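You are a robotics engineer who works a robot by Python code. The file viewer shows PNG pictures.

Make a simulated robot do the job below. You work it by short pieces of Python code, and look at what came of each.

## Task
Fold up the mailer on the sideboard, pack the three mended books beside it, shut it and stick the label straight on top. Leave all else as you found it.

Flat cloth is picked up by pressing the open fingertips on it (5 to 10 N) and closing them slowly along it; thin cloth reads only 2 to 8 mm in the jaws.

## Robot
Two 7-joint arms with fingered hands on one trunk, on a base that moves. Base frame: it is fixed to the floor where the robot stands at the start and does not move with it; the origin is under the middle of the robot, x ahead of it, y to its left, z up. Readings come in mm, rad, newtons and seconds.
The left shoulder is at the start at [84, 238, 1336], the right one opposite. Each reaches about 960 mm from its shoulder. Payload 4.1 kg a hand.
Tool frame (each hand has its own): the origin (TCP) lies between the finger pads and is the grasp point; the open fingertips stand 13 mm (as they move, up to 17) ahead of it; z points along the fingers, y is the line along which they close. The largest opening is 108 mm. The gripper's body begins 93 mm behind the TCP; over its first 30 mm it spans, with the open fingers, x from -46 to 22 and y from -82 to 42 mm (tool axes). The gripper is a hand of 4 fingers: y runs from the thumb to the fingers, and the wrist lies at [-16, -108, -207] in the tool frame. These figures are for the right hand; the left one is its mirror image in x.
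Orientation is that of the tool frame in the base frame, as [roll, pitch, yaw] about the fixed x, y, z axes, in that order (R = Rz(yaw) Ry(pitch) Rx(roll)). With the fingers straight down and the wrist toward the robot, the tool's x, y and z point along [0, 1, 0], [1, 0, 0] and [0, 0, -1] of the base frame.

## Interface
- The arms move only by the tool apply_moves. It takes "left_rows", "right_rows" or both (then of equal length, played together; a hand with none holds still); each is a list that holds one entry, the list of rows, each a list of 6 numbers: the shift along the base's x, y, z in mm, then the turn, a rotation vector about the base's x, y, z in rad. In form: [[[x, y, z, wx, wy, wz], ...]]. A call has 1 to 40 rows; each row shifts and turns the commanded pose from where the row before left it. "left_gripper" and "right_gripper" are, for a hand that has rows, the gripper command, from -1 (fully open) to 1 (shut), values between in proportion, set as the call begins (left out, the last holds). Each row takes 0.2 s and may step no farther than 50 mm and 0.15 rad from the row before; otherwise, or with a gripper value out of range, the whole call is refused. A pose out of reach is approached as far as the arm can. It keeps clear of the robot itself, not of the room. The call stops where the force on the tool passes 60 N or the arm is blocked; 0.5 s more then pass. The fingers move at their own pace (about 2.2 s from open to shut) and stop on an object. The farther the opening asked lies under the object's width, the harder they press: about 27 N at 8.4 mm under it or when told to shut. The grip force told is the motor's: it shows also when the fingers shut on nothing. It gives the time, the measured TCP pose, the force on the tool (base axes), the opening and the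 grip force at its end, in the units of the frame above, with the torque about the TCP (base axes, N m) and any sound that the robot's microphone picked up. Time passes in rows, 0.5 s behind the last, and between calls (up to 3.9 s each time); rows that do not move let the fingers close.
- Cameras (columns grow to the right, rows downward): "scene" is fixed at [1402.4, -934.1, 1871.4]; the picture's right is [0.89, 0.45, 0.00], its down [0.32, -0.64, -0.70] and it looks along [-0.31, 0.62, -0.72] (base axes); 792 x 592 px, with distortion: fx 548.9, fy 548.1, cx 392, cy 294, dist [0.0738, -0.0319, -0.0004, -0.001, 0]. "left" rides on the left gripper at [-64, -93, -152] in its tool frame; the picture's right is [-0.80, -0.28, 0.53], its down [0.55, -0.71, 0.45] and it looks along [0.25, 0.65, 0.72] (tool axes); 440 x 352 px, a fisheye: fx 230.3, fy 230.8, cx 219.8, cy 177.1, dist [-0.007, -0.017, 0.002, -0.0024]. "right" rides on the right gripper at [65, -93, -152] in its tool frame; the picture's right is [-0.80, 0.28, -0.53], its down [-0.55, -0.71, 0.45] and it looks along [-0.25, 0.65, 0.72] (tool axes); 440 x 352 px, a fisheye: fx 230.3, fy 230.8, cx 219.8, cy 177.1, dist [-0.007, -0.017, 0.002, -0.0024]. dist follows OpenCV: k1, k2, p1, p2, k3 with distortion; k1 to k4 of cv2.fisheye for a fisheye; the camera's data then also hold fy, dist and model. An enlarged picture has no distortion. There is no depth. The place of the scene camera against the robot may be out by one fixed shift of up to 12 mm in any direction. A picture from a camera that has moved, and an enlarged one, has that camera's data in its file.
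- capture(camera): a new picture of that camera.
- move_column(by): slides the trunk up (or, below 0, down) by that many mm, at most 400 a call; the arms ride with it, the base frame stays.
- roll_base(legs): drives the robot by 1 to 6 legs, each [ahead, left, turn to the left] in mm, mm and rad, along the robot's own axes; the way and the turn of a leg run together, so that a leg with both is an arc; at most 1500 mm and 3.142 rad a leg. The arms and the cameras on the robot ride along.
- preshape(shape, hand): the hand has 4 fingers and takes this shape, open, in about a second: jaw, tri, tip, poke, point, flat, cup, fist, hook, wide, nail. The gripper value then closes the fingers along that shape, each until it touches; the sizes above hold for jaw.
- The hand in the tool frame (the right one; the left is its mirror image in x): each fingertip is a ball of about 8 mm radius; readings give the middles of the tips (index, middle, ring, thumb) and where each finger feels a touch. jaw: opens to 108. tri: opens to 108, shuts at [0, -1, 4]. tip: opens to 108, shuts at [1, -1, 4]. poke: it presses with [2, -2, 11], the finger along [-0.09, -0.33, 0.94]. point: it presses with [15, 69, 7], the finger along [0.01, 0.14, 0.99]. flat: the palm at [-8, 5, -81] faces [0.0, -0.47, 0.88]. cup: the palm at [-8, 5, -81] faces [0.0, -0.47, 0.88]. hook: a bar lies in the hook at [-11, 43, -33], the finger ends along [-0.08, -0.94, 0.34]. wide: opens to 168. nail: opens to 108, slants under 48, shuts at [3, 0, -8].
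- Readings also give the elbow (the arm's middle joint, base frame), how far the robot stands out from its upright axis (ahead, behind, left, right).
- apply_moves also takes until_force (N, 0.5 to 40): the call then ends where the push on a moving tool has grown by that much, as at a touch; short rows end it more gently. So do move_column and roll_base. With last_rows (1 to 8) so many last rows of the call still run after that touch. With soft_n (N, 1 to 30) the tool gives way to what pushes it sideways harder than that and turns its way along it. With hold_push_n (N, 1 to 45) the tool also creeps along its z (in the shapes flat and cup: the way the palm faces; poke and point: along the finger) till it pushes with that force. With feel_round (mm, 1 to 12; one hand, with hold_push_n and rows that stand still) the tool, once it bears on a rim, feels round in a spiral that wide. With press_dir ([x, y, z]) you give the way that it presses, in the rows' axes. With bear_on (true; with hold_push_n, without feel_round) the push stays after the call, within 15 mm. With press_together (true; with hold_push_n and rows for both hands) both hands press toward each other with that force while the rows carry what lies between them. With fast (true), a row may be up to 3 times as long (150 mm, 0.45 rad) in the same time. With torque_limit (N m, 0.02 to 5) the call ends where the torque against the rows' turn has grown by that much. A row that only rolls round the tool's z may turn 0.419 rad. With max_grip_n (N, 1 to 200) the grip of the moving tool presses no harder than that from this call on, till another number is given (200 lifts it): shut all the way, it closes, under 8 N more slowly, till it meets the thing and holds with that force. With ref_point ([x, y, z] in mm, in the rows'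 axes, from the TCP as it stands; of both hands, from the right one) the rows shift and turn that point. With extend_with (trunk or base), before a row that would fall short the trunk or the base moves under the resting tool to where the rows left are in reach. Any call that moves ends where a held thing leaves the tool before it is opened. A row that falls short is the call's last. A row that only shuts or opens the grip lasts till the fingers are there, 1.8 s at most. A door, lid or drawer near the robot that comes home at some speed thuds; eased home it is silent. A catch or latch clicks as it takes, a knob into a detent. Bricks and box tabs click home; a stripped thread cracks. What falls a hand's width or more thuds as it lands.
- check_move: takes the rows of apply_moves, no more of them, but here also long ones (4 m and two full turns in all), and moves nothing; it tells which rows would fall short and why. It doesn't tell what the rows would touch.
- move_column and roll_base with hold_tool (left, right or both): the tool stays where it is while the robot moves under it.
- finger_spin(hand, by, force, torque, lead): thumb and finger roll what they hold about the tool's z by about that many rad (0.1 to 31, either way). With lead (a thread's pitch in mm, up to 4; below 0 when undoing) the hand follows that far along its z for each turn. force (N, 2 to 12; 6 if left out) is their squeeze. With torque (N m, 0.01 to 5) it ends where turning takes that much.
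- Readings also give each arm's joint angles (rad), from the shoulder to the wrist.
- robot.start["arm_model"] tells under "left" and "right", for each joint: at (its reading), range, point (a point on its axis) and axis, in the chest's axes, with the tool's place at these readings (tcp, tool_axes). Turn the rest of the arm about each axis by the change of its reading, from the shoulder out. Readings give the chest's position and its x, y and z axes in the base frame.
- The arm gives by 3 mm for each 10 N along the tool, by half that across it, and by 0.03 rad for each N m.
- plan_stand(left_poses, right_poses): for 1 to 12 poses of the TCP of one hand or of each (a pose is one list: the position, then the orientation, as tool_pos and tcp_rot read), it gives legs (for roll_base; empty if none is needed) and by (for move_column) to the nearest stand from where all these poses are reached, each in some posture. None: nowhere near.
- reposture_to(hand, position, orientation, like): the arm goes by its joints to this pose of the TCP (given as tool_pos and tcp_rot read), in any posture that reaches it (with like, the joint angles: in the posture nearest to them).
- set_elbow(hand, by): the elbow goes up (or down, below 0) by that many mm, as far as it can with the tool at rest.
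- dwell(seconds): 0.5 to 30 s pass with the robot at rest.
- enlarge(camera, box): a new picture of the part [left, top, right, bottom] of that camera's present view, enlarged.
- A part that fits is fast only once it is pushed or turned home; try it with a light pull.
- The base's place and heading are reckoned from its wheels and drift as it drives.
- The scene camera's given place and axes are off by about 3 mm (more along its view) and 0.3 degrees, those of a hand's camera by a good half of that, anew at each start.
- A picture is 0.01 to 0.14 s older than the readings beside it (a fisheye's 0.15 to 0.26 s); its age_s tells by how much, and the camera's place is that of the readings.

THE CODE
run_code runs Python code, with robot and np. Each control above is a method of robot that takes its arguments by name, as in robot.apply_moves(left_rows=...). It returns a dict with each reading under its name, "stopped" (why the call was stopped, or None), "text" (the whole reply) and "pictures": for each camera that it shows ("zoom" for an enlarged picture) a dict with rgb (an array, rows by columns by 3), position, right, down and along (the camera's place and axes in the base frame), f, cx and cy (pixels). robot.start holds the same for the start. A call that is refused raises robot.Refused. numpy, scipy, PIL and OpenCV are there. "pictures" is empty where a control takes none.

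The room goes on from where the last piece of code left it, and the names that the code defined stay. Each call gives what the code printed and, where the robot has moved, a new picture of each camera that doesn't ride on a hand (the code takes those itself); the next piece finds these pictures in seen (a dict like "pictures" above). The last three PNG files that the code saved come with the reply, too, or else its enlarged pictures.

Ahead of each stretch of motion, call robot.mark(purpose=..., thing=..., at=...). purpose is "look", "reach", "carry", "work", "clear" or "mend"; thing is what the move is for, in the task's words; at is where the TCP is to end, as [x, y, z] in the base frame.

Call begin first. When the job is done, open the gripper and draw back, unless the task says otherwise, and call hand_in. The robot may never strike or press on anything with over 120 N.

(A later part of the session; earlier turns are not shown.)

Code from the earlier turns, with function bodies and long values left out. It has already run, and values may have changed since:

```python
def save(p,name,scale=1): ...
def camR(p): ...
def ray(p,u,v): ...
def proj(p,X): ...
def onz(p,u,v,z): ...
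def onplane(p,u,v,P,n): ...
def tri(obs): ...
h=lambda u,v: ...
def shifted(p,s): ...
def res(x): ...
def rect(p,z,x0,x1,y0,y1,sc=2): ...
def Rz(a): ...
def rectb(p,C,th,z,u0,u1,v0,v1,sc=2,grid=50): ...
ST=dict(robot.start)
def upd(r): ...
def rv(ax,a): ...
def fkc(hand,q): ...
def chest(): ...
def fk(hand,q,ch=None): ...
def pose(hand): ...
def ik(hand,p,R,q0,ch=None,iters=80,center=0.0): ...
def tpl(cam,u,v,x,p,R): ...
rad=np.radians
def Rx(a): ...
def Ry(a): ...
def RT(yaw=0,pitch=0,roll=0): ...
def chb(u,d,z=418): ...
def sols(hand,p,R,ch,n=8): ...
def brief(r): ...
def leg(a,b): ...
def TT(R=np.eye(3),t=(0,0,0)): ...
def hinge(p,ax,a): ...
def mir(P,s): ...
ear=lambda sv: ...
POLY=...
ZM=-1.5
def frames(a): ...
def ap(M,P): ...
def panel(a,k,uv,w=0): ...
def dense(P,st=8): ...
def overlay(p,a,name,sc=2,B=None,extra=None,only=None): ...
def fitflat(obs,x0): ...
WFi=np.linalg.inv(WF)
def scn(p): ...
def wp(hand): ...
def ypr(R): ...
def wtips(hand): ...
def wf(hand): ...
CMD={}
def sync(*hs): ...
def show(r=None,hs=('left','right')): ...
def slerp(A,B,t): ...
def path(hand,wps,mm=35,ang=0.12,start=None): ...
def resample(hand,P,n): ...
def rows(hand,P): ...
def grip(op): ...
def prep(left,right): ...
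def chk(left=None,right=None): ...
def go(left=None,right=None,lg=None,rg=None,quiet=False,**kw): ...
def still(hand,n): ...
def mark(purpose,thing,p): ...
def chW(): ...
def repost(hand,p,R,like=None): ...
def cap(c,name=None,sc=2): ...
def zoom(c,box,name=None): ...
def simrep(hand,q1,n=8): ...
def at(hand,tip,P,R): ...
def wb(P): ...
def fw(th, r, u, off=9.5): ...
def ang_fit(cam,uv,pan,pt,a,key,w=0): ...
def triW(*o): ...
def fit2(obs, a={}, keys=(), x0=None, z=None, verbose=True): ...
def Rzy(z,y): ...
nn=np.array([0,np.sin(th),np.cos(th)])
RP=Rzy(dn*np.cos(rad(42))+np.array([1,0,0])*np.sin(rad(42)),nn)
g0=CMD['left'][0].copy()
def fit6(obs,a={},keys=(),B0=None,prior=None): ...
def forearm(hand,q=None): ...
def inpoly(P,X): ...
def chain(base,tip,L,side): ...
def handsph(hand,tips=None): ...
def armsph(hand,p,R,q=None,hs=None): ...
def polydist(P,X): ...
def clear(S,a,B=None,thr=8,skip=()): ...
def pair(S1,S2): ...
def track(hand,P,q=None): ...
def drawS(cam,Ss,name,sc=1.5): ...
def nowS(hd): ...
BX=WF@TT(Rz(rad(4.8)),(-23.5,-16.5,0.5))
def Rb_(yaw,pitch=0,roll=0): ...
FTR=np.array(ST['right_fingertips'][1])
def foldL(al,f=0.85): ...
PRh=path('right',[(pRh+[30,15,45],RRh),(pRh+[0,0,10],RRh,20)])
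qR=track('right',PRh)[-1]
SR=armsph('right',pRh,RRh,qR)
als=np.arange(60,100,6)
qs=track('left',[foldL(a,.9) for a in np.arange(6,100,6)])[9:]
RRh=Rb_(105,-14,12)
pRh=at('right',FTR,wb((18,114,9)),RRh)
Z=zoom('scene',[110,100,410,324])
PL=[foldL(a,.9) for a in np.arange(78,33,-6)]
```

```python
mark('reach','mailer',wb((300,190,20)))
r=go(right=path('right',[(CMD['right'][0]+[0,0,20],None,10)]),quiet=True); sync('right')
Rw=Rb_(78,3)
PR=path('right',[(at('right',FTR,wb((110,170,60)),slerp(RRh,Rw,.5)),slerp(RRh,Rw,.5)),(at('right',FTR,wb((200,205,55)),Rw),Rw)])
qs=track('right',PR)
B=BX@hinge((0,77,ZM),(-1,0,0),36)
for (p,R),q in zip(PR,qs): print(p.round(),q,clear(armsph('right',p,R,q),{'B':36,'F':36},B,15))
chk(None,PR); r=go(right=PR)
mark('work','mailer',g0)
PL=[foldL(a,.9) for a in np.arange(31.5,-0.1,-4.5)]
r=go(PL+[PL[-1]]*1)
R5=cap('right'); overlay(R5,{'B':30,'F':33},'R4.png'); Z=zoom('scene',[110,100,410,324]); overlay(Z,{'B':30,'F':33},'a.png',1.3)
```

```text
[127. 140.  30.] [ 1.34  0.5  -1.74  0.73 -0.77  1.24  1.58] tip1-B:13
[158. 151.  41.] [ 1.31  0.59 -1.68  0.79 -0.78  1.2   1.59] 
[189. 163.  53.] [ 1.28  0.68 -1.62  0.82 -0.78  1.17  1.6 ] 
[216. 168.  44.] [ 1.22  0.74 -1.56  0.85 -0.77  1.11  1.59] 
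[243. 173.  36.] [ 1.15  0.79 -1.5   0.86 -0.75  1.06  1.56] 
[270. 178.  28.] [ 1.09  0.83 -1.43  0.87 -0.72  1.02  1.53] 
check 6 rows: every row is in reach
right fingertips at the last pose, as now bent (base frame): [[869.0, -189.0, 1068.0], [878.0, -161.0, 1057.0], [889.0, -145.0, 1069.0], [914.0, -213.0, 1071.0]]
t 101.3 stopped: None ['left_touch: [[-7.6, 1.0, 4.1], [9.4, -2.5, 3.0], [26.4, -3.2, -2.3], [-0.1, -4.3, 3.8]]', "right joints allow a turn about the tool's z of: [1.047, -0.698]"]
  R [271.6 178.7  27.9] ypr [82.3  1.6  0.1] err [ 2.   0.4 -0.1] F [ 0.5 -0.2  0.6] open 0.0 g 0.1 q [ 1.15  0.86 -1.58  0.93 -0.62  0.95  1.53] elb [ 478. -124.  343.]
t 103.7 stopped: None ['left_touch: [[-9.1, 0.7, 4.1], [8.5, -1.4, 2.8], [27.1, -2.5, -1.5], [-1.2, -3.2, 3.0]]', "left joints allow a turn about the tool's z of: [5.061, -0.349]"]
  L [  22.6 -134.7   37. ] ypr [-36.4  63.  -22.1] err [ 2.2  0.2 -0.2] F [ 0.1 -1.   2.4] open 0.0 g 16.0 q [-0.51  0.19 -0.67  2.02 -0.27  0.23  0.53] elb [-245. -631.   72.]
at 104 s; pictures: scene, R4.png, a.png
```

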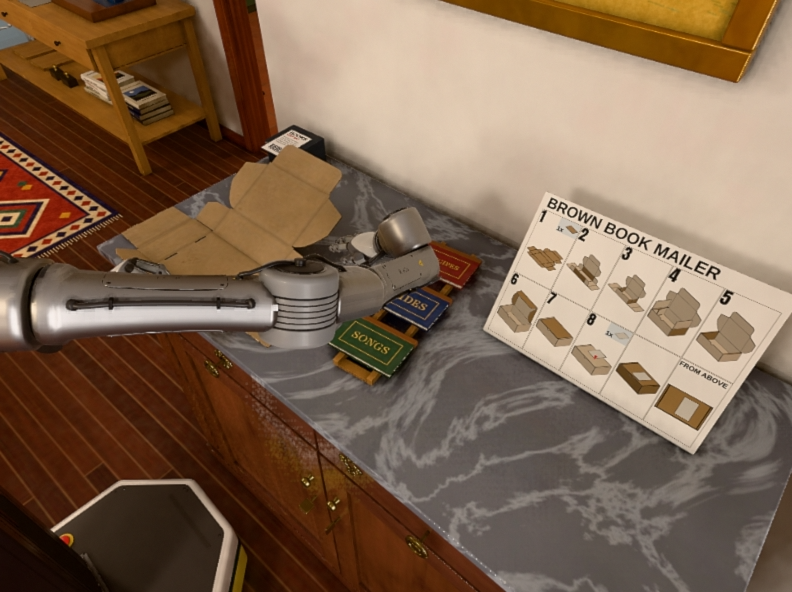

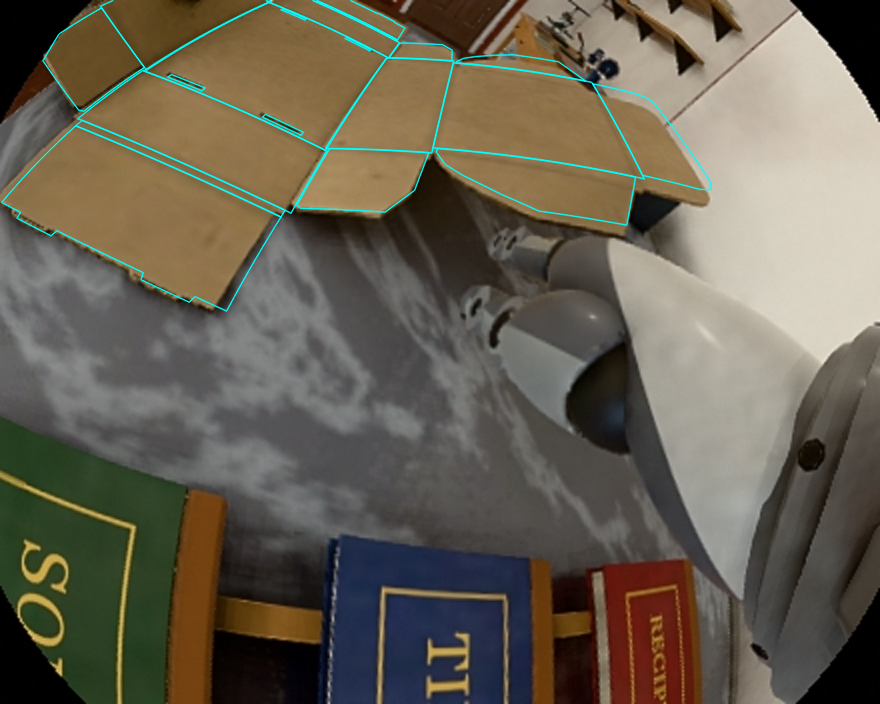

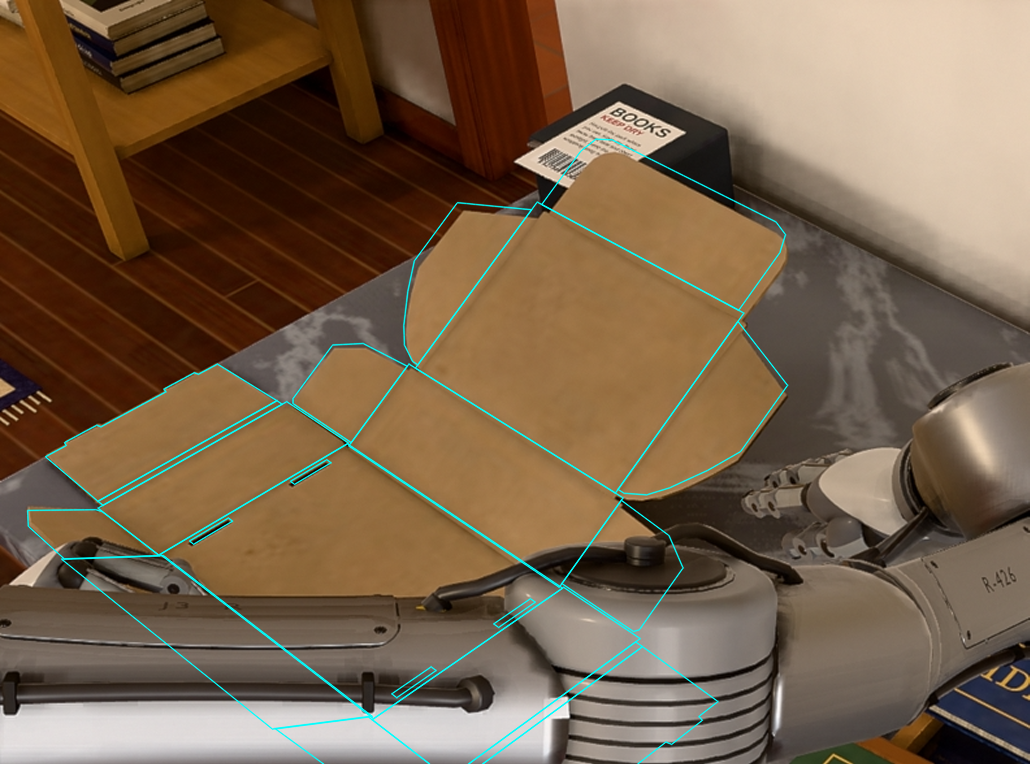

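```python
Bw=lambda: WFi@BX
def mind(S,a,keys,B=None):
    C,r,nm=S; B=WFi@(BX if B is None else B); M=frames(a)
    return min((polydist(POLY[k],ap(np.linalg.inv(B@M[k]),C))-r).min() for k in keys)
def touchpose(hand,hs,R,p_far,dirn,a,keys,gap=0,maxd=120):
    # slide the hand from p_far along dirn till it is 'gap' from the named panels
    p=np.array(p_far,float); dirn=np.array(dirn,float); tot=0
    for _ in range(40):
        C,r,nm=hs; d=mind((C@R.T+p,r,nm),a,keys)-gap
        if abs(d)<0.15 or tot>maxd: break
        p=p+dirn*d; tot+=d
    return p
HSR=handsph('right'); FTR=np.array(ST['right_fingertips'][1])
def lidpose(th,gap=0):
    rr=np.interp(th,[28,90,130,165],[158,150,125,112]); uu=np.interp(th,[28,90,130,165],[132,122,100,85])
    R=Rb_(np.interp(th,[28,90,160],[78,90,92]),np.interp(th,[28,60,110,160],[8,18,12,-5]))
    er=np.array([0,np.cos(rad(th)),np.sin(rad(th))]); en=np.array([0,np.sin(rad(th)),-np.cos(rad(th))])
    p=at('right',FTR,wb(np.array([uu,77,ZM])+er*rr+en*60),R)
    return touchpose('right',HSR,R,p,-Bw()[:3,:3]@en,{'B':th},['B','lid','Dr','eBr'],gap),R
RLs=Rb_(-88,0); pLs=wb((-234,-14,13))
tipsL30=[[-9,23,4],[10,23,4],[27,23,0.5],[2,-23,3]]; HSL=handsph('left',tipsL30)
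qLs=ik('left',pLs,RLs,[0.4,0.6,-0.5,1.9,1.1,-1.4,-0.5],chW(),center=.05)[0]; SL=armsph('left',pLs,RLs,qLs,HSL); print(qLs)
ths=np.arange(28,166,9.); PR=[lidpose(t) for t in ths]; qs=track('right',PR)
for t,(p,R),q in zip(ths,PR,qs):
    aa={'B':t,'F':33}; print(t,(p+R@FTR).round(),q,'| R',clear(armsph('right',p,R,q),aa,thr=6),'| L',clear(SL,aa,thr=10,skip=('tip0','tip1','tip2','tip3')))
PLr=path('left',[(g0-RP[:,2]*25+nn*2,RP,12),(g0-RP[:,2]*55+[0,0,12],RP,20),((-120,-150,105),slerp(RP,RLs,.5)),(pLs+[0,-15,60],RLs),(pLs+[0,0,10],RLs,20)])
qs=track('left',PLr)
for (p,R),q in zip(PLr,qs): print(p.round(),q,clear(armsph('left',p,R,q,HSL),{'B':28,'F':33},thr=6))
chk(PLr)
```

```text
[ 0.19  0.91 -0.3   2.08  1.43 -1.36 -0.79]
28.0 [ 88. 231.  35.] [ 1.1   0.63 -1.51  0.66 -0.53  1.    1.42] | R f0-Dr:0 | L f1-Il:5 f1-Rl:6 f0-Il:7 f1-table:7 f0-Rl:9 th-Il:9 f1-Sl:9 f0-table:9 f2-Il:10
37.0 [ 88. 222.  59.] [ 1.1   0.67 -1.47  0.71 -0.53  1.03  1.4 ] | R f0-Dr:0 | L f1-Il:5 f1-Rl:6 f0-Il:7 f1-table:7 f0-Rl:9 th-Il:9 f1-Sl:9 f0-table:9 f2-Il:10
46.0 [ 87. 209.  81.] [ 1.08  0.7  -1.43  0.77 -0.53  1.05  1.39] | R f0-Dr:-0 | L f1-Il:5 f1-Rl:6 f0-Il:7 f1-table:7 f0-Rl:9 th-Il:9 f1-Sl:9 f0-table:9 f2-Il:10
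55.0 [ 87. 193. 102.] [ 1.07  0.74 -1.39  0.84 -0.53  1.06  1.38] | R f0-Dr:-0 | L f1-Il:5 f1-Rl:6 f0-Il:7 f1-table:7 f0-Rl:9 th-Il:9 f1-Sl:9 f0-table:9 f2-Il:10
64.0 [ 87. 175. 119.] [ 1.06  0.79 -1.37  0.94 -0.54  1.06  1.4 ] | R f0-Dr:-0 | L f1-Il:5 f1-Rl:6 f0-Il:7 f1-table:7 f0-Rl:9 th-Il:9 f1-Sl:9 f0-table:9 f2-Il:10
73.0 [ 87. 153. 133.] [ 1.07  0.85 -1.37  1.05 -0.58  1.04  1.44] | R f0-Dr:0 tip0-Dr:5 | L f1-Il:5 f1-Rl:6 f0-Il:7 f1-table:7 f0-Rl:9 th-Il:9 f1-Sl:9 f0-table:9 f2-Il:10
82.0 [ 88. 129. 143.] [ 1.07  0.91 -1.37  1.16 -0.61  1.03  1.48] | R f0-Dr:-0 tip0-Dr:2 | L f1-Il:5 f1-Rl:6 f0-Il:7 f1-table:7 f0-Rl:9 th-Il:9 f1-Sl:9 f0-table:9 f2-Il:10
91.0 [ 88. 103. 149.] [ 1.07  0.96 -1.37  1.26 -0.65  1.01  1.52] | R tip0-Dr:0 f0-Dr:0 | L f1-Il:5 f1-Rl:6 f0-Il:7 f1-table:7 f0-Rl:9 th-Il:9 f1-Sl:9 f0-table:9 f2-Il:10
100.0 [ 85.  80. 147.] [ 1.06  1.01 -1.37  1.37 -0.69  0.96  1.56] | R tip0-Dr:0 f0-Dr:1 tip3-Dr:2 | L f1-Il:5 f1-Rl:6 f0-Il:7 f1-table:7 f0-Rl:9 th-Il:9 f1-Sl:9 f0-table:9 f2-Il:10
109.0 [ 82.  58. 141.] [ 1.05  1.04 -1.38  1.45 -0.73  0.91  1.6 ] | R tip3-Dr:0 tip0-Dr:2 f0-Dr:3 | L f1-Il:5 f1-Rl:6 f0-Il:7 f1-table:7 f0-Rl:9 th-Il:9 f1-Sl:9 f0-table:9 f2-Il:10
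118.0 [ 79.  37. 132.] [ 1.07  1.07 -1.41  1.53 -0.79  0.87  1.67] | R tip3-Dr:0 tip0-Dr:2 f0-Dr:4 th-Dr:5 | L f1-Il:5 f1-Rl:6 f0-Il:7 f1-table:7 f0-Rl:9 th-Il:9 f1-Sl:9 f0-table:9 f2-Il:10
127.0 [ 76.  16. 118.] [ 1.09  1.09 -1.44  1.61 -0.87  0.82  1.75] | R tip3-Dr:0 tip0-Dr:0 tip0-lid:3 f0-Dr:4 th-Dr:4 | L f1-Il:5 f1-Rl:6 f0-Il:7 f1-table:7 f0-Rl:9 th-Il:9 f1-Sl:9 f0-table:9 f2-Il:10
136.0 [ 73.  -2. 102.] [ 1.11  1.1  -1.48  1.66 -0.95  0.78  1.83] | R tip0-Dr:0 tip0-lid:1 tip3-Dr:1 f0-Dr:4 th-Dr:6 | L f1-Il:5 f1-Rl:6 f0-Il:7 f1-table:7 f0-Rl:9 th-Il:9 f1-Sl:9 f0-table:9 f2-Il:10
145.0 [ 70. -17.  85.] [ 1.13  1.09 -1.53  1.71 -1.03  0.75  1.91] | R tip0-lid:0 tip0-Dr:0 tip3-Dr:4 f0-Dr:5 | L f1-Il:5 f1-Rl:6 f0-Il:7 f1-table:7 f2-eBl:8 f0-Rl:9 th-Il:9 f1-Sl:9 f0-table:9 f2-Il:10
154.0 [ 68. -29.  65.] [ 1.15  1.08 -1.57  1.73 -1.12  0.73  1.99] | R tip0-lid:0 tip0-Dr:1 f0-Dr:6 | L f1-Il:5 f2-eBl:6 f1-Rl:6 f0-Il:7 f1-table:7 f0-Rl:9 th-Il:9 f1-Sl:9 f0-table:9 f2-Il:10
163.0 [ 64. -36.  44.] [ 1.16  1.05 -1.6   1.73 -1.18  0.71  2.05] | R tip0-lid:0 tip1-lid:3 tip0-Dr:3 | L f1-Il:5 f1-Rl:6 f2-eBl:6 f0-Il:7 f1-table:7 f0-Rl:9 th-Il:9 f1-Sl:9 f0-table:9 f2-Il:10
[  15. -140.   41.] [-0.51  0.2  -0.67  2.04 -0.26  0.23  0.53] tip3-F:5
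[   9. -144.   44.] [-0.53  0.22 -0.67  2.06 -0.26  0.23  0.53] tip3-F:4
[   4. -149.   47.] [-0.54  0.23 -0.67  2.08 -0.26  0.23  0.54] tip3-F:4
[  -6. -159.   59.] [-0.57  0.26 -0.66  2.13 -0.27  0.22  0.55] tip3-F:5
[ -16. -169.   70.] [-0.6   0.29 -0.66  2.17 -0.28  0.22  0.57] 
[ -31. -166.   75.] [-0.54  0.42 -0.66  2.23 -0.3   0.13  0.64] 
[ -46. -163.   80.] [-0.47  0.55 -0.66  2.28 -0.32  0.05  0.73] 
[ -61. -161.   85.] [-0.4   0.7  -0.67  2.32 -0.33 -0.01  0.81] 
[ -76. -158.   90.] [-0.32  0.85 -0.7   2.35 -0.34 -0.06  0.9 ] 
[ -90. -155.   95.] [-0.23  1.   -0.73  2.37 -0.33 -0.08  0.98] 
[-105. -153.  100.] [-0.13  1.15 -0.79  2.39 -0.33 -0.09  1.06] 
[-120. -150.  105.] [-0.01  1.29 -0.86  2.39 -0.32 -0.07  1.13] 
[-139. -138.  100.] [ 0.15  1.4  -0.98  2.35 -0.31 -0.01  1.18] 
[-159. -126.   96.] [ 0.37  1.48 -1.17  2.3  -0.31  0.06  1.22] 
[-178. -114.   92.] [ 0.63  1.53 -1.4   2.24 -0.35  0.14  1.29] 
[-197. -101.   87.] [ 0.87  1.54 -1.61  2.16 -0.44  0.23  1.39] 
[-217.  -89.   82.] [ 1.03  1.53 -1.73  2.07 -0.57  0.34  1.51] 
[-236.  -77.   78.] [ 1.11  1.5  -1.77  1.98 -0.69  0.45  1.61] 
[-256.  -65.   74.] [ 1.16  1.47 -1.77  1.89 -0.79  0.57  1.68] 
[-256.  -60.   57.] [ 1.1   1.44 -1.72  1.85 -0.8   0.57  1.67] 
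[-256.  -55.   40.] [ 1.05  1.41 -1.69  1.81 -0.81  0.57  1.66] 
[-256.  -50.   24.] [ 1.    1.38 -1.65  1.77 -0.82  0.57  1.65] 
check 22 rows: every row is in reach
left fingertips at the last pose, as now bent (base frame): [[399.0, -278.0, 1031.0], [403.0, -260.0, 1032.0], [405.0, -243.0, 1036.0], [387.0, -268.0, 1033.0]]
at 104 s; pictures: scene
```

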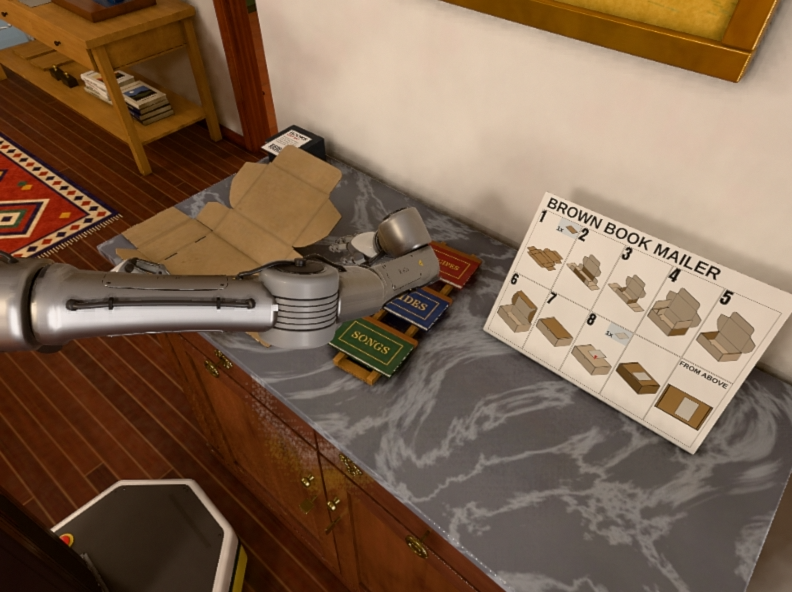

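```python
pLs=wb((-234,-20,13))
p,R=lidpose(28,3)
mark('reach','mailer',pLs)
PR=path('right',[(p+[55,0,2],R,25),(p,R,20)])
r=go(still('left',len(PR)),PR,lg=grip(30),max_grip_n=200,quiet=True)
PLr=path('left',[(g0-RP[:,2]*25+nn*2,RP,12),(g0-RP[:,2]*55+[0,0,12],RP,20),((-120,-150,105),slerp(RP,RLs,.5)),(pLs+[0,-15,60],RLs),(pLs+[0,0,8],RLs,20)])
r=go(PLr,quiet=True)
r=go(path('left',[(pLs+[0,0,-8],RLs,3)]),until_force=4,quiet=True)
r=go(still('left',6),hold_push_n=25,press_dir=[0,0,-1],bear_on=True); print(ap(np.linalg.inv(Bw()),wtips('left')))
R5=cap('right'); overlay(R5,{'B':28,'F':33},'R4.png'); L5=cap('left'); overlay(L5,{'B':28,'F':33},'L5.png')
```

```text
t 114.5 stopped: None ['left_mean force: [1.13, -0.25, 19.42]', 'left_still pressing with: 25', 'left_touch: [[-11.5, 19.9, 11.9], [14.1, 18.1, 12.4], -, [-4.2, -17.3, 12.9]]', 'right_mean force: [0.21, -0.1, -0.05]', "left joints allow a turn about the tool's z of: [4.712, -2.793]"]
  L [-250.8  -56.    12.5] ypr [-83.    0.3  -0.2] err [0. 0. 0.] F [ 1.3 -1.3 22.1] open 28.6 g 0.0 q [ 1.32  1.34 -2.17  1.87 -0.33  0.36  1.22] elb [-522. -230.  456.]
[[-209.    -26.9     8.82]
 [-210.15  -10.13    9.45]
 [-207.03    7.22   12.5 ]
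 [-246.08  -20.42   10.72]]
at 114 s; pictures: scene, R4.png, L5.png
```

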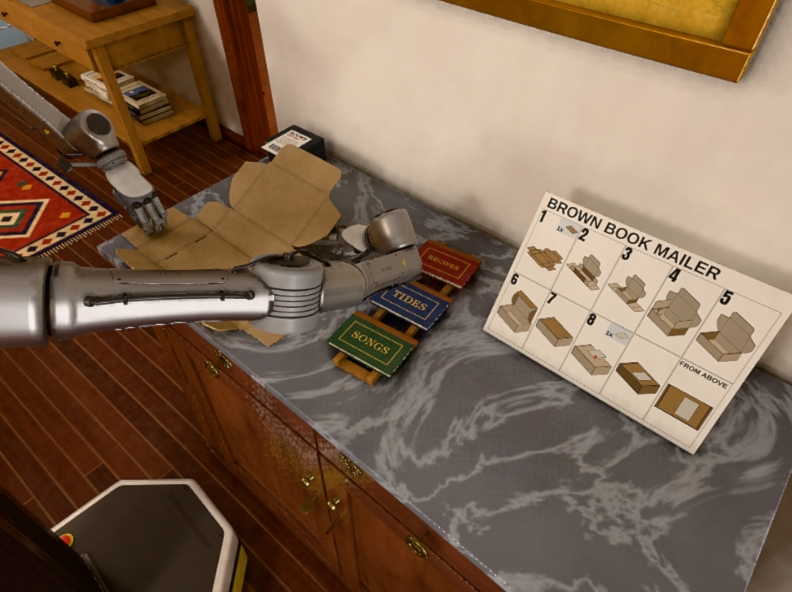

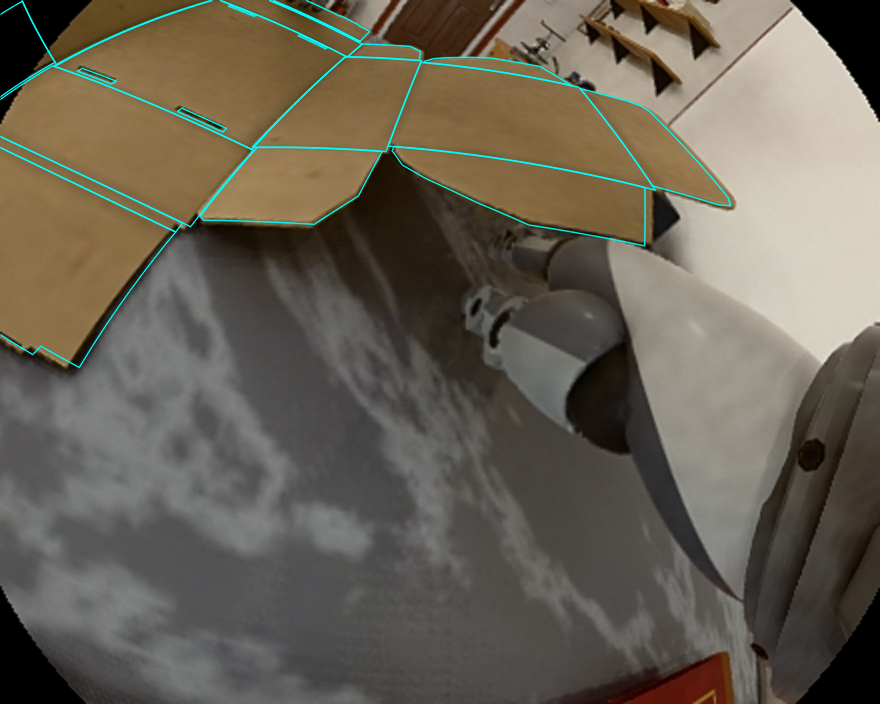

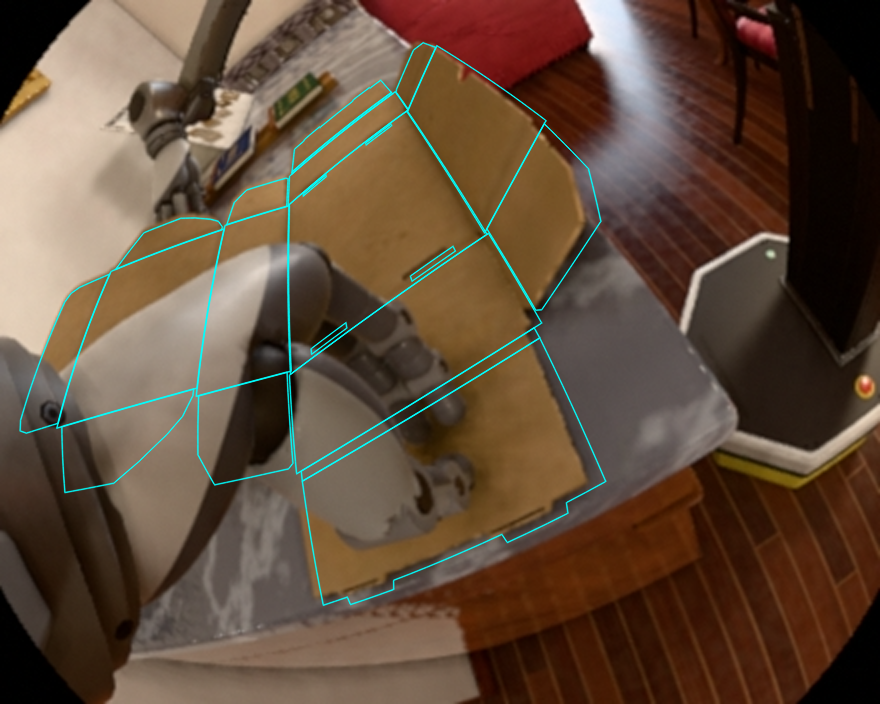

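```python
mark('work','mailer',lidpose(155)[0])
PR=[lidpose(t) for t in np.arange(34,101,6.6)]
r=go(right=PR); show(None,('left',))
R5=cap('right'); overlay(R5,{'B':100,'F':33},'R4.png'); L5=cap('left'); overlay(L5,{'B':100,'F':33},'L5.png')
```

```text
t 117.2 stopped: None ['left_still pressing with: 25', 'left_touch: [[-12.7, 26.4, 13.0], [13.4, 22.4, 12.6], -, [-0.7, -32.5, 12.9]]', 'right_touch: [[17.9, 106.0, -26.8], -, -, -]', "right joints allow a turn about the tool's z of: [1.222, -6.283]"]
  R [194.3  76.7  98.6] ypr [94.6 12.   0.3] err [ 1.  -0.2 -1. ] F [ 1.1  2.2 -0.5] open 0.0 g 0.0 q [ 1.12  1.03 -1.46  1.41 -0.65  0.9   1.56] elb [ 529. -158.  370.]
  L [-249.7  -56.2   13.3] ypr [-83.1  -0.1   0. ] err [ 1.1 -0.1  0.8] F [ 0.4 -0.7 25.8] open 33.4 g 0.0 q [ 1.33  1.34 -2.18  1.87 -0.34  0.35  1.23] elb [-526. -228.  460.]
at 117 s; pictures: scene, R4.png, L5.png
```

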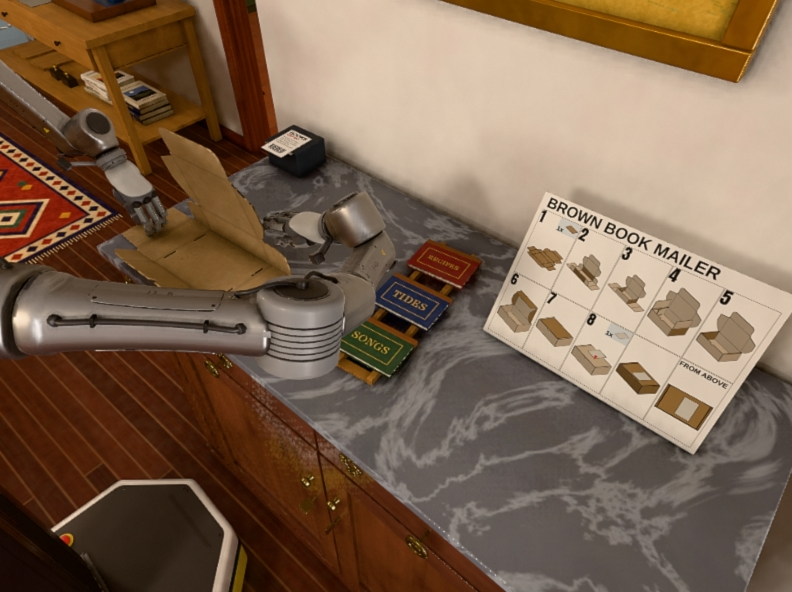

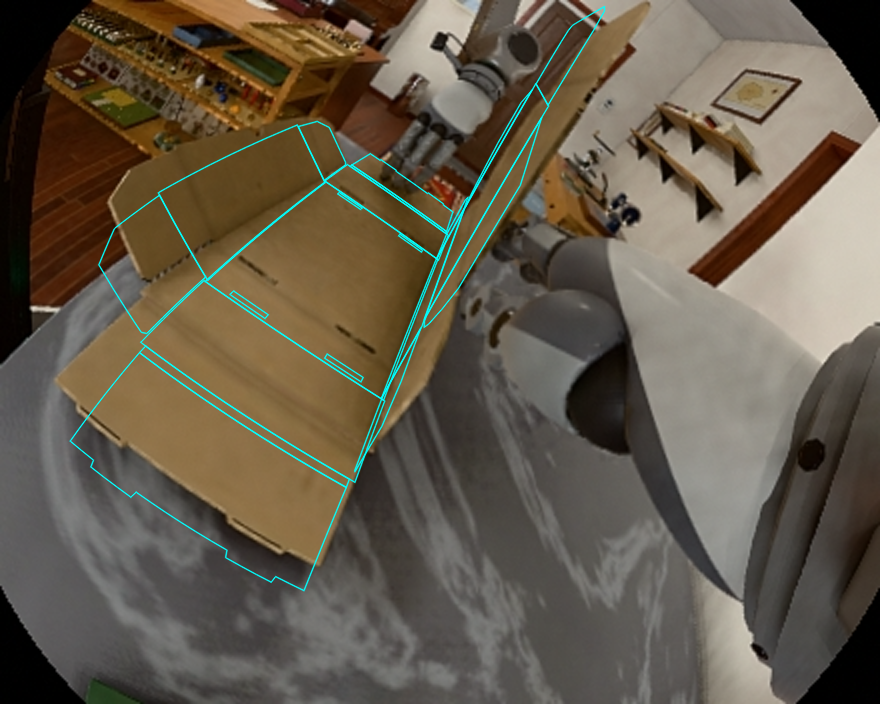

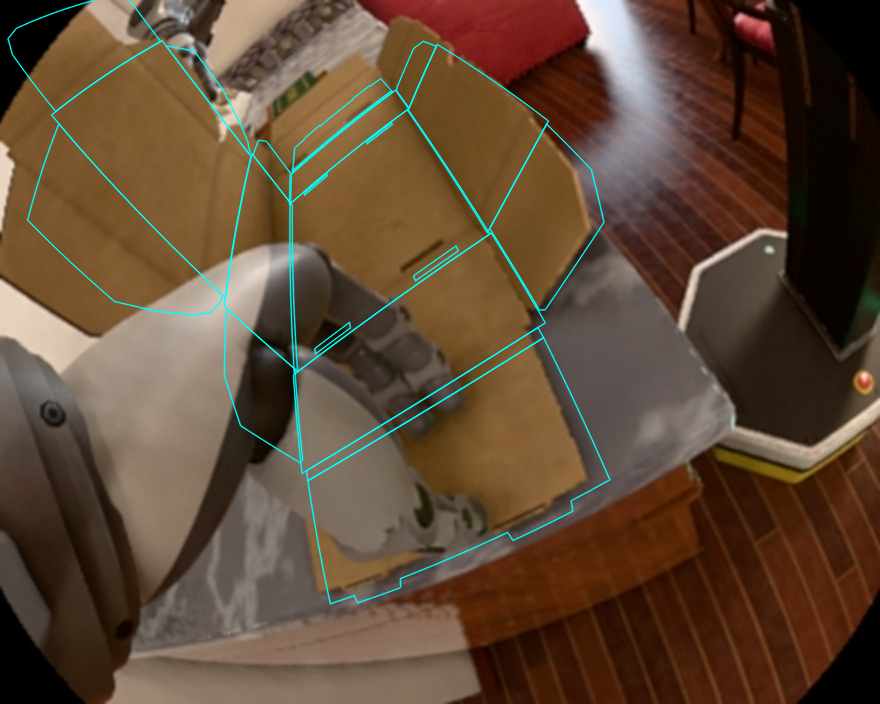

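```python
PR=[lidpose(t) for t in np.arange(106,151,5.5)]
r=go(right=PR+[PR[-1]]); show(None,('left',))
R5=cap('right'); overlay(R5,{'B':150,'F':33},'R4.png'); L5=cap('left'); overlay(L5,{'B':150,'F':33},'L5.png')
```

```text
t 119.7 stopped: None ['left_still pressing with: 25', 'left_touch: [[-12.0, 23.2, 12.3], [14.3, 19.7, 12.4], -, [-2.9, -21.4, 12.2]]', 'right_touch: [[14.3, 103.9, -21.1], -, -, -]', "right joints allow a turn about the tool's z of: [0.349, -6.283]"]
  R [186.5 -24.   57.2] ypr [96.1 -1.9  0.2] err [ 1.2 -0.9  1. ] F [1.  0.9 2.6] open 103.7 g 0.0 q [ 1.24  1.09 -1.69  1.75 -1.01  0.66  1.94] elb [ 537. -161.  412.]
  L [-247.5  -56.8   13.2] ypr [-82.8   0.4  -0.3] err [ 3.2 -0.8  0.7] F [ 6.   0.1 23.1] open 28.8 g 0.1 q [ 1.31  1.34 -2.17  1.87 -0.33  0.36  1.22] elb [-520. -228.  455.]
at 120 s; pictures: scene, R4.png, L5.png
```

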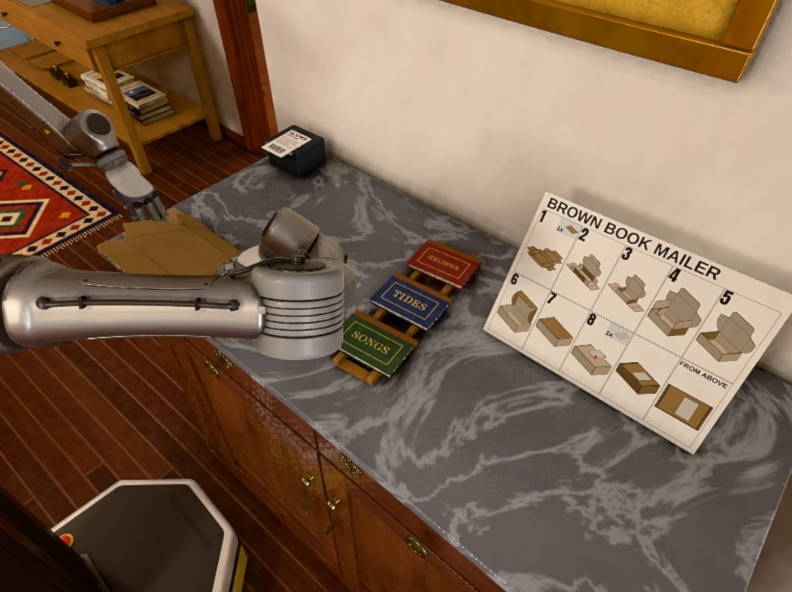

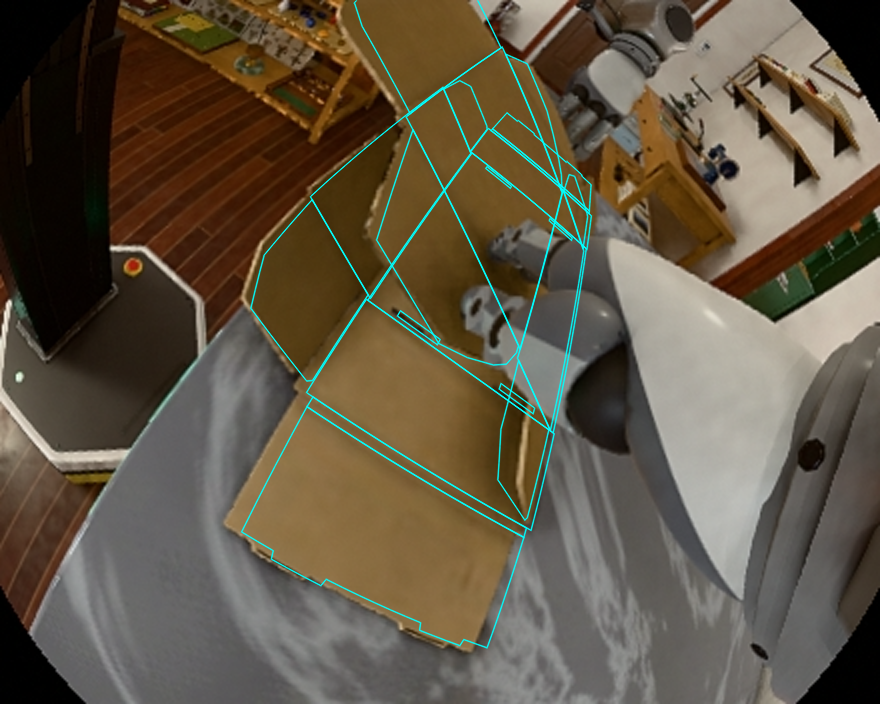

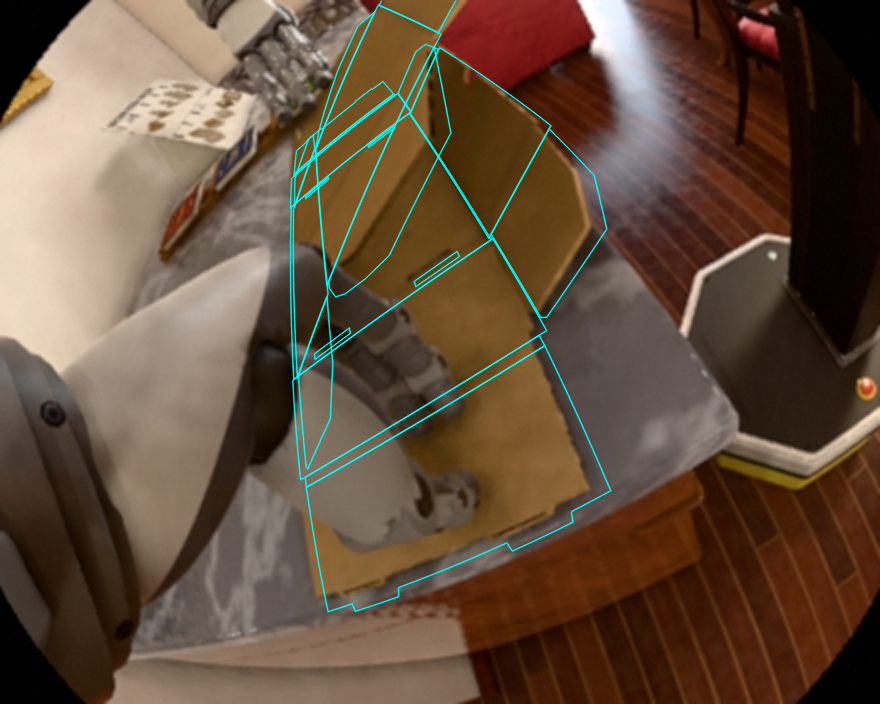

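```python
Zr=zoom('right',[190,150,310,280],'a.png')
obs=[(R5,*h(226,522),'base',(268,-71.5)),(R5,*h(472,648),'base',(268,71.5)),(R5,*h(243,299),'eFr',(186,-132)),(R5,*h(367,234),'Dr',(170,271),-3),(R5,*h(519,478),'eBr',(186,132),-1.5),(R5,*h(299,380),'base',(188,-79)),(R5,*h(404,121),'lid',(106,296),-3)]
B,aa=fit2(obs,{'B':146,'F':33,'lid':3},['B','F','lid'])
overlay(Zr,aa,'b.png',2,B=B)
```

```text
pose [-22.2  -20.04   3.82] {'B': np.float64(135.2), 'F': np.float64(35.1), 'lid': np.float64(23.8)} res mm [0.3 1.3 0.7 2.3 1.9 1.8 1.8]
at 120 s; pictures: a.png, b.png
```

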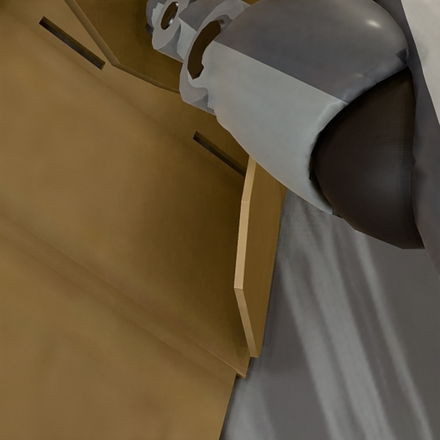

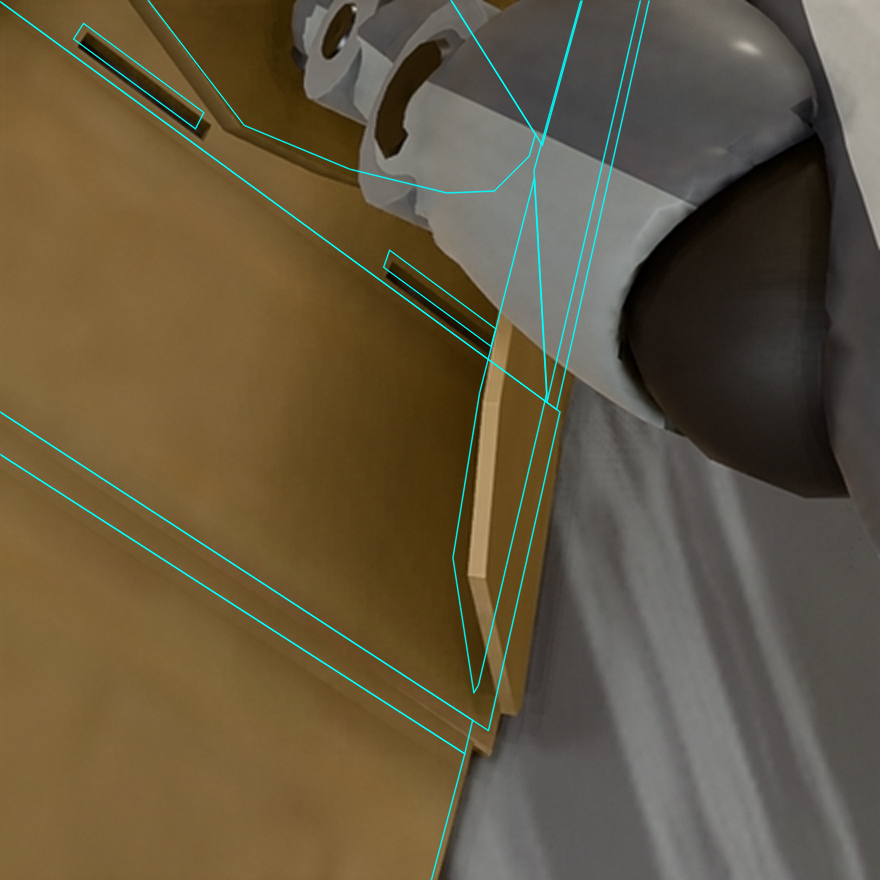

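```python
BX=B
FIR=np.array(ST['right_fingertips'][0]); print(ap(np.linalg.inv(Bw()),wtips('right')))
HSR=handsph('right')
def backpose(th,rr,lid,uu=88):
    R=Rb_(92,-6); er=np.array([0,np.cos(rad(th)),np.sin(rad(th))]); en=np.array([0,np.sin(rad(th)),-np.cos(rad(th))])
    p=at('right',FIR,wb(np.array([uu,77,ZM])+er*rr+en*40),R)
    return touchpose('right',HSR,R,p,-Bw()[:3,:3]@en,{'B':th,'lid':lid},['B','lid','Dr','eBr']),R
PR=[backpose(*a) for a in[(138,92,18),(140,83,14),(142,75,10),(144,67,8),(146,61,8),(149,60,8),(152,60,8)]]
for p,R in PR: print(ap(np.linalg.inv(Bw()),p+R@FIR).round(1))
r=go(right=PR+[PR[-1]]*2); print(ap(np.linalg.inv(Bw()),wtips('right')))
R5=cap('right'); overlay(R5,{'B':152,'F':35,'lid':8},'R4.png'); L5=cap('left'); overlay(L5,{'B':152,'F':35,'lid':8},'L5.png')
Zr=zoom('right',[190,150,330,290]); overlay(Zr,{'B':152,'F':35,'lid':8},'b.png',2)
```

```text
[[103.52 -33.7   79.23]
 [ 91.75 -10.16  74.07]
 [101.12  12.34  78.63]
 [154.23 -34.18  84.65]]
[88.  11.6 63.3]
[88.  18.5 57.9]
[88.  24.  52.5]
[88.  28.7 46. ]
[88.  32.  40.9]
[88.  30.7 38. ]
[88.  28.7 35.5]
t 122.3 stopped: None ['left_mean force: [5.38, -0.74, 25.38]', 'left_still pressing with: 25', 'left_touch: [[-12.6, 23.1, 13.1], [14.5, 21.3, 13.2], -, [-1.8, -28.1, 13.1]]', 'right_mean force: [3.28, 1.22, 16.61]', 'right_touch: [[14.7, 109.1, -25.8], -, -, [17.1, 58.9, -25.4]]', "right joints allow a turn about the tool's z of: [0.349, -6.283]"]
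  R [167.3  37.5  28.6] ypr [95.2 -4.7  0.1] err [-1.   0.5  7.6] F [ 2.2  1.8 17. ] open 103.7 g 0.1 q [ 1.25  0.93 -1.69  1.5  -0.98  0.72  1.9 ] elb [ 496. -123.  384.]
[[ 86.34  32.13  49.28]
 [ 76.14  54.28  39.92]
 [ 85.64  76.62  45.  ]
 [134.83  28.29  57.56]]
at 122 s; pictures: scene, R4.png, L5.png, b.png
```

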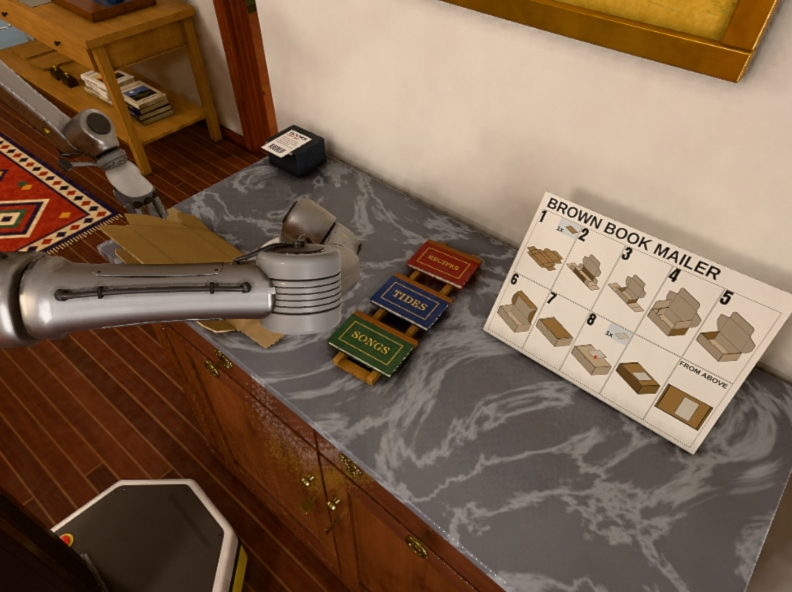

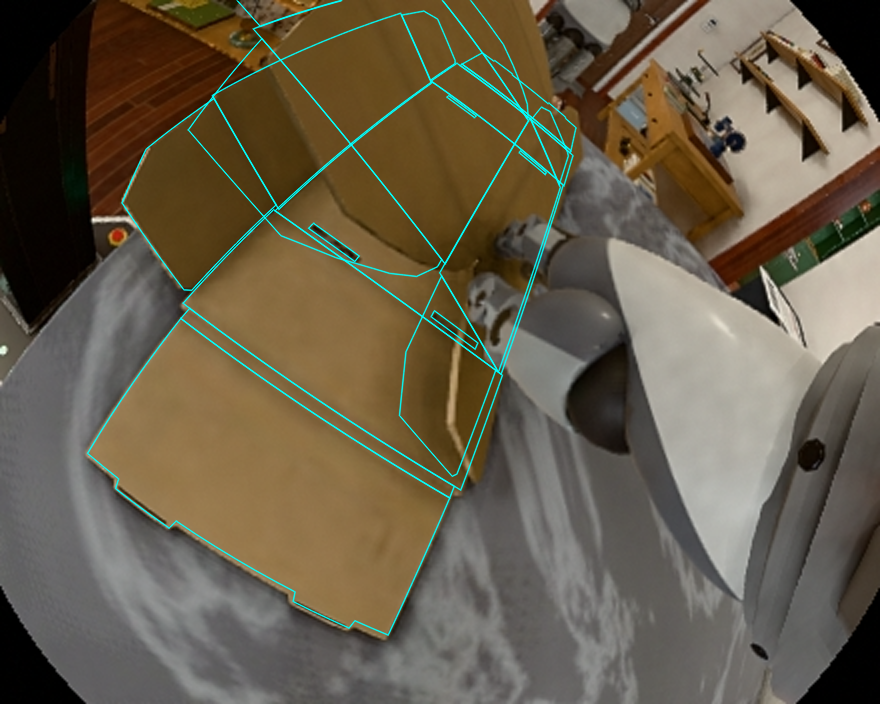

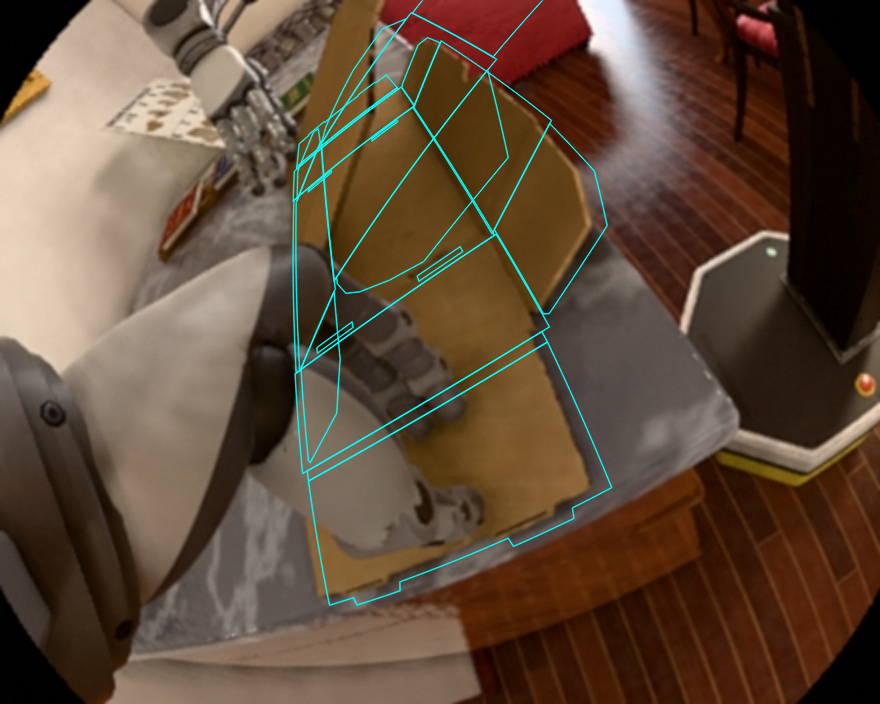

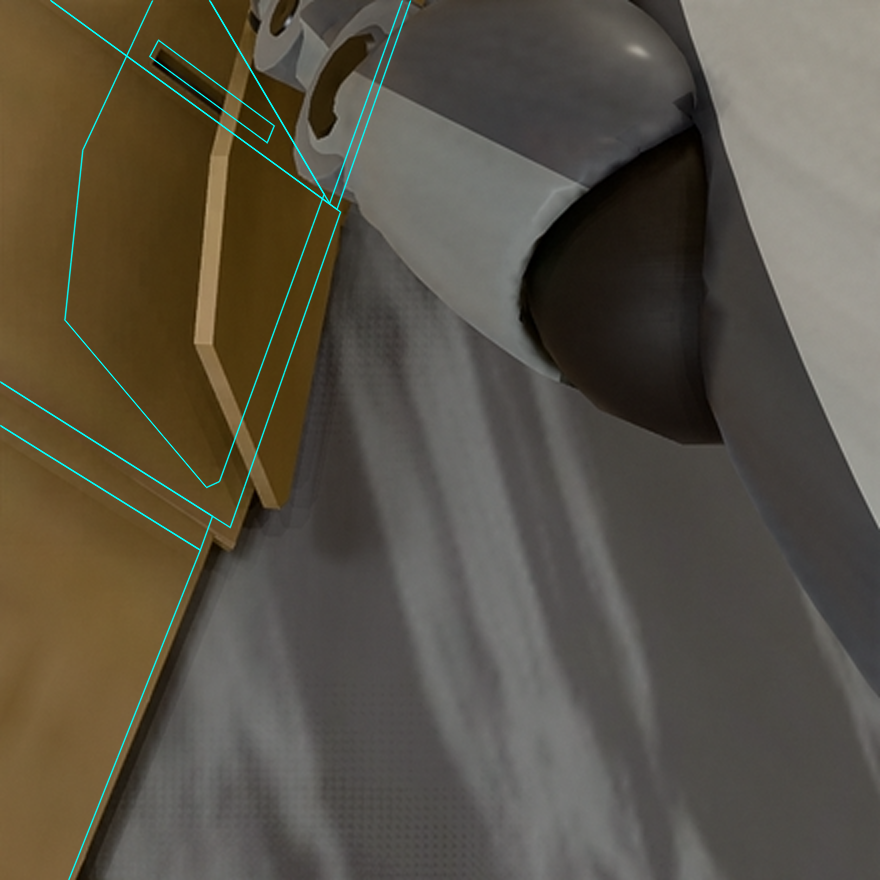

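```python
obs=[(R5,*h(88,453),'base',(268,-71.5)),(R5,*h(387,637),'base',(268,71.5)),(Zr,*h(203,344),'eBr',(186,132),-1.5),(Zr,*h(219,157),'eBr',(162,145),-1.5),(Zr,*h(270,507),'eBr',(186,83),-1.5),(Zr,*h(232,545),'base',(190,78))]
B,aa=fit2(obs,{'B':136,'eBr':0},['B','eBr'])
r=go(right=path('right',[(CMD['right'][0]+[0,0,9],None,9)])+[(CMD['right'][0]+[0,0,9],CMD['right'][1])]*14)
PR=[backpose(*a) for a in[(130,62,0),(120,62,0),(110,62,0),(100,62,0),(90,62,0),(80,62,0),(70,62,0),(58,62,0)]]
for p,R in PR: print(ap(np.linalg.inv(Bw()),p+R@FIR).round(1))
qs=track('right',PR)
for (p,R),q,t in zip(PR,qs,(130,120,110,100,90,80,70,58)): print(clear(armsph('right',p,R,q),{'B':t},thr=5))
```

```text
pose [-21.78 -16.12   3.05] {'B': np.float64(138.5), 'eBr': np.float64(-6.9)} res mm [0.1 0.5 0.2 0.7 0.3 1. ]
t 125.8 stopped: None ['left_mean force: [4.97, -0.73, 25.78]', 'left_still pressing with: 25', 'left_touch: [[-11.6, 24.4, 12.5], [13.7, 19.8, 14.0], -, [-2.7, -27.0, 12.8]]', 'right_mean force: [-1.9, 3.21, 8.98]', 'right_touch: [[17.6, 108.3, -24.0], -, -, [16.5, 55.2, -20.6]]', "right joints allow a turn about the tool's z of: [0.524, -6.283]"]
  R [166.5  37.8  33.5] ypr [94.6 -6.1  0.1] err [-1.8  0.8  3.5] F [-1.6  3.1  7.9] open 103.7 g 0.0 q [ 1.28  0.93 -1.71  1.52 -1.    0.72  1.95] elb [ 491. -123.  396.]
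[88.  44.8 52.4]
[88.  54.7 57.2]
[88.  65.2 60.2]
[88.  76.1 61.3]
[88.  87.7 60.5]
[ 88.  109.1  55.8]
[ 88.  132.   44.5]
[ 88.  154.2  23.4]
tip0-B:-0 tip0-lid:3
tip0-B:-0 tip0-lid:3 f0-B:4 tip3-eBr:4 f0-lid:4
tip0-B:-1 f0-B:2 tip3-eBr:2 f0-lid:3 tip0-lid:3
tip0-B:-1 tip3-eBr:1 f0-B:1 f0-lid:1 tip0-lid:3 f0-Dr:3
tip0-B:-1 f0-lid:-0 tip3-eBr:-0 f0-B:0 f0-Dr:0 palm-Dr:3 tip0-lid:3 th-eBr:4
palm-Dr:0 f0-Dr:5
palm-Dr:0
palm-Dr:-0
at 126 s; pictures: scene
```

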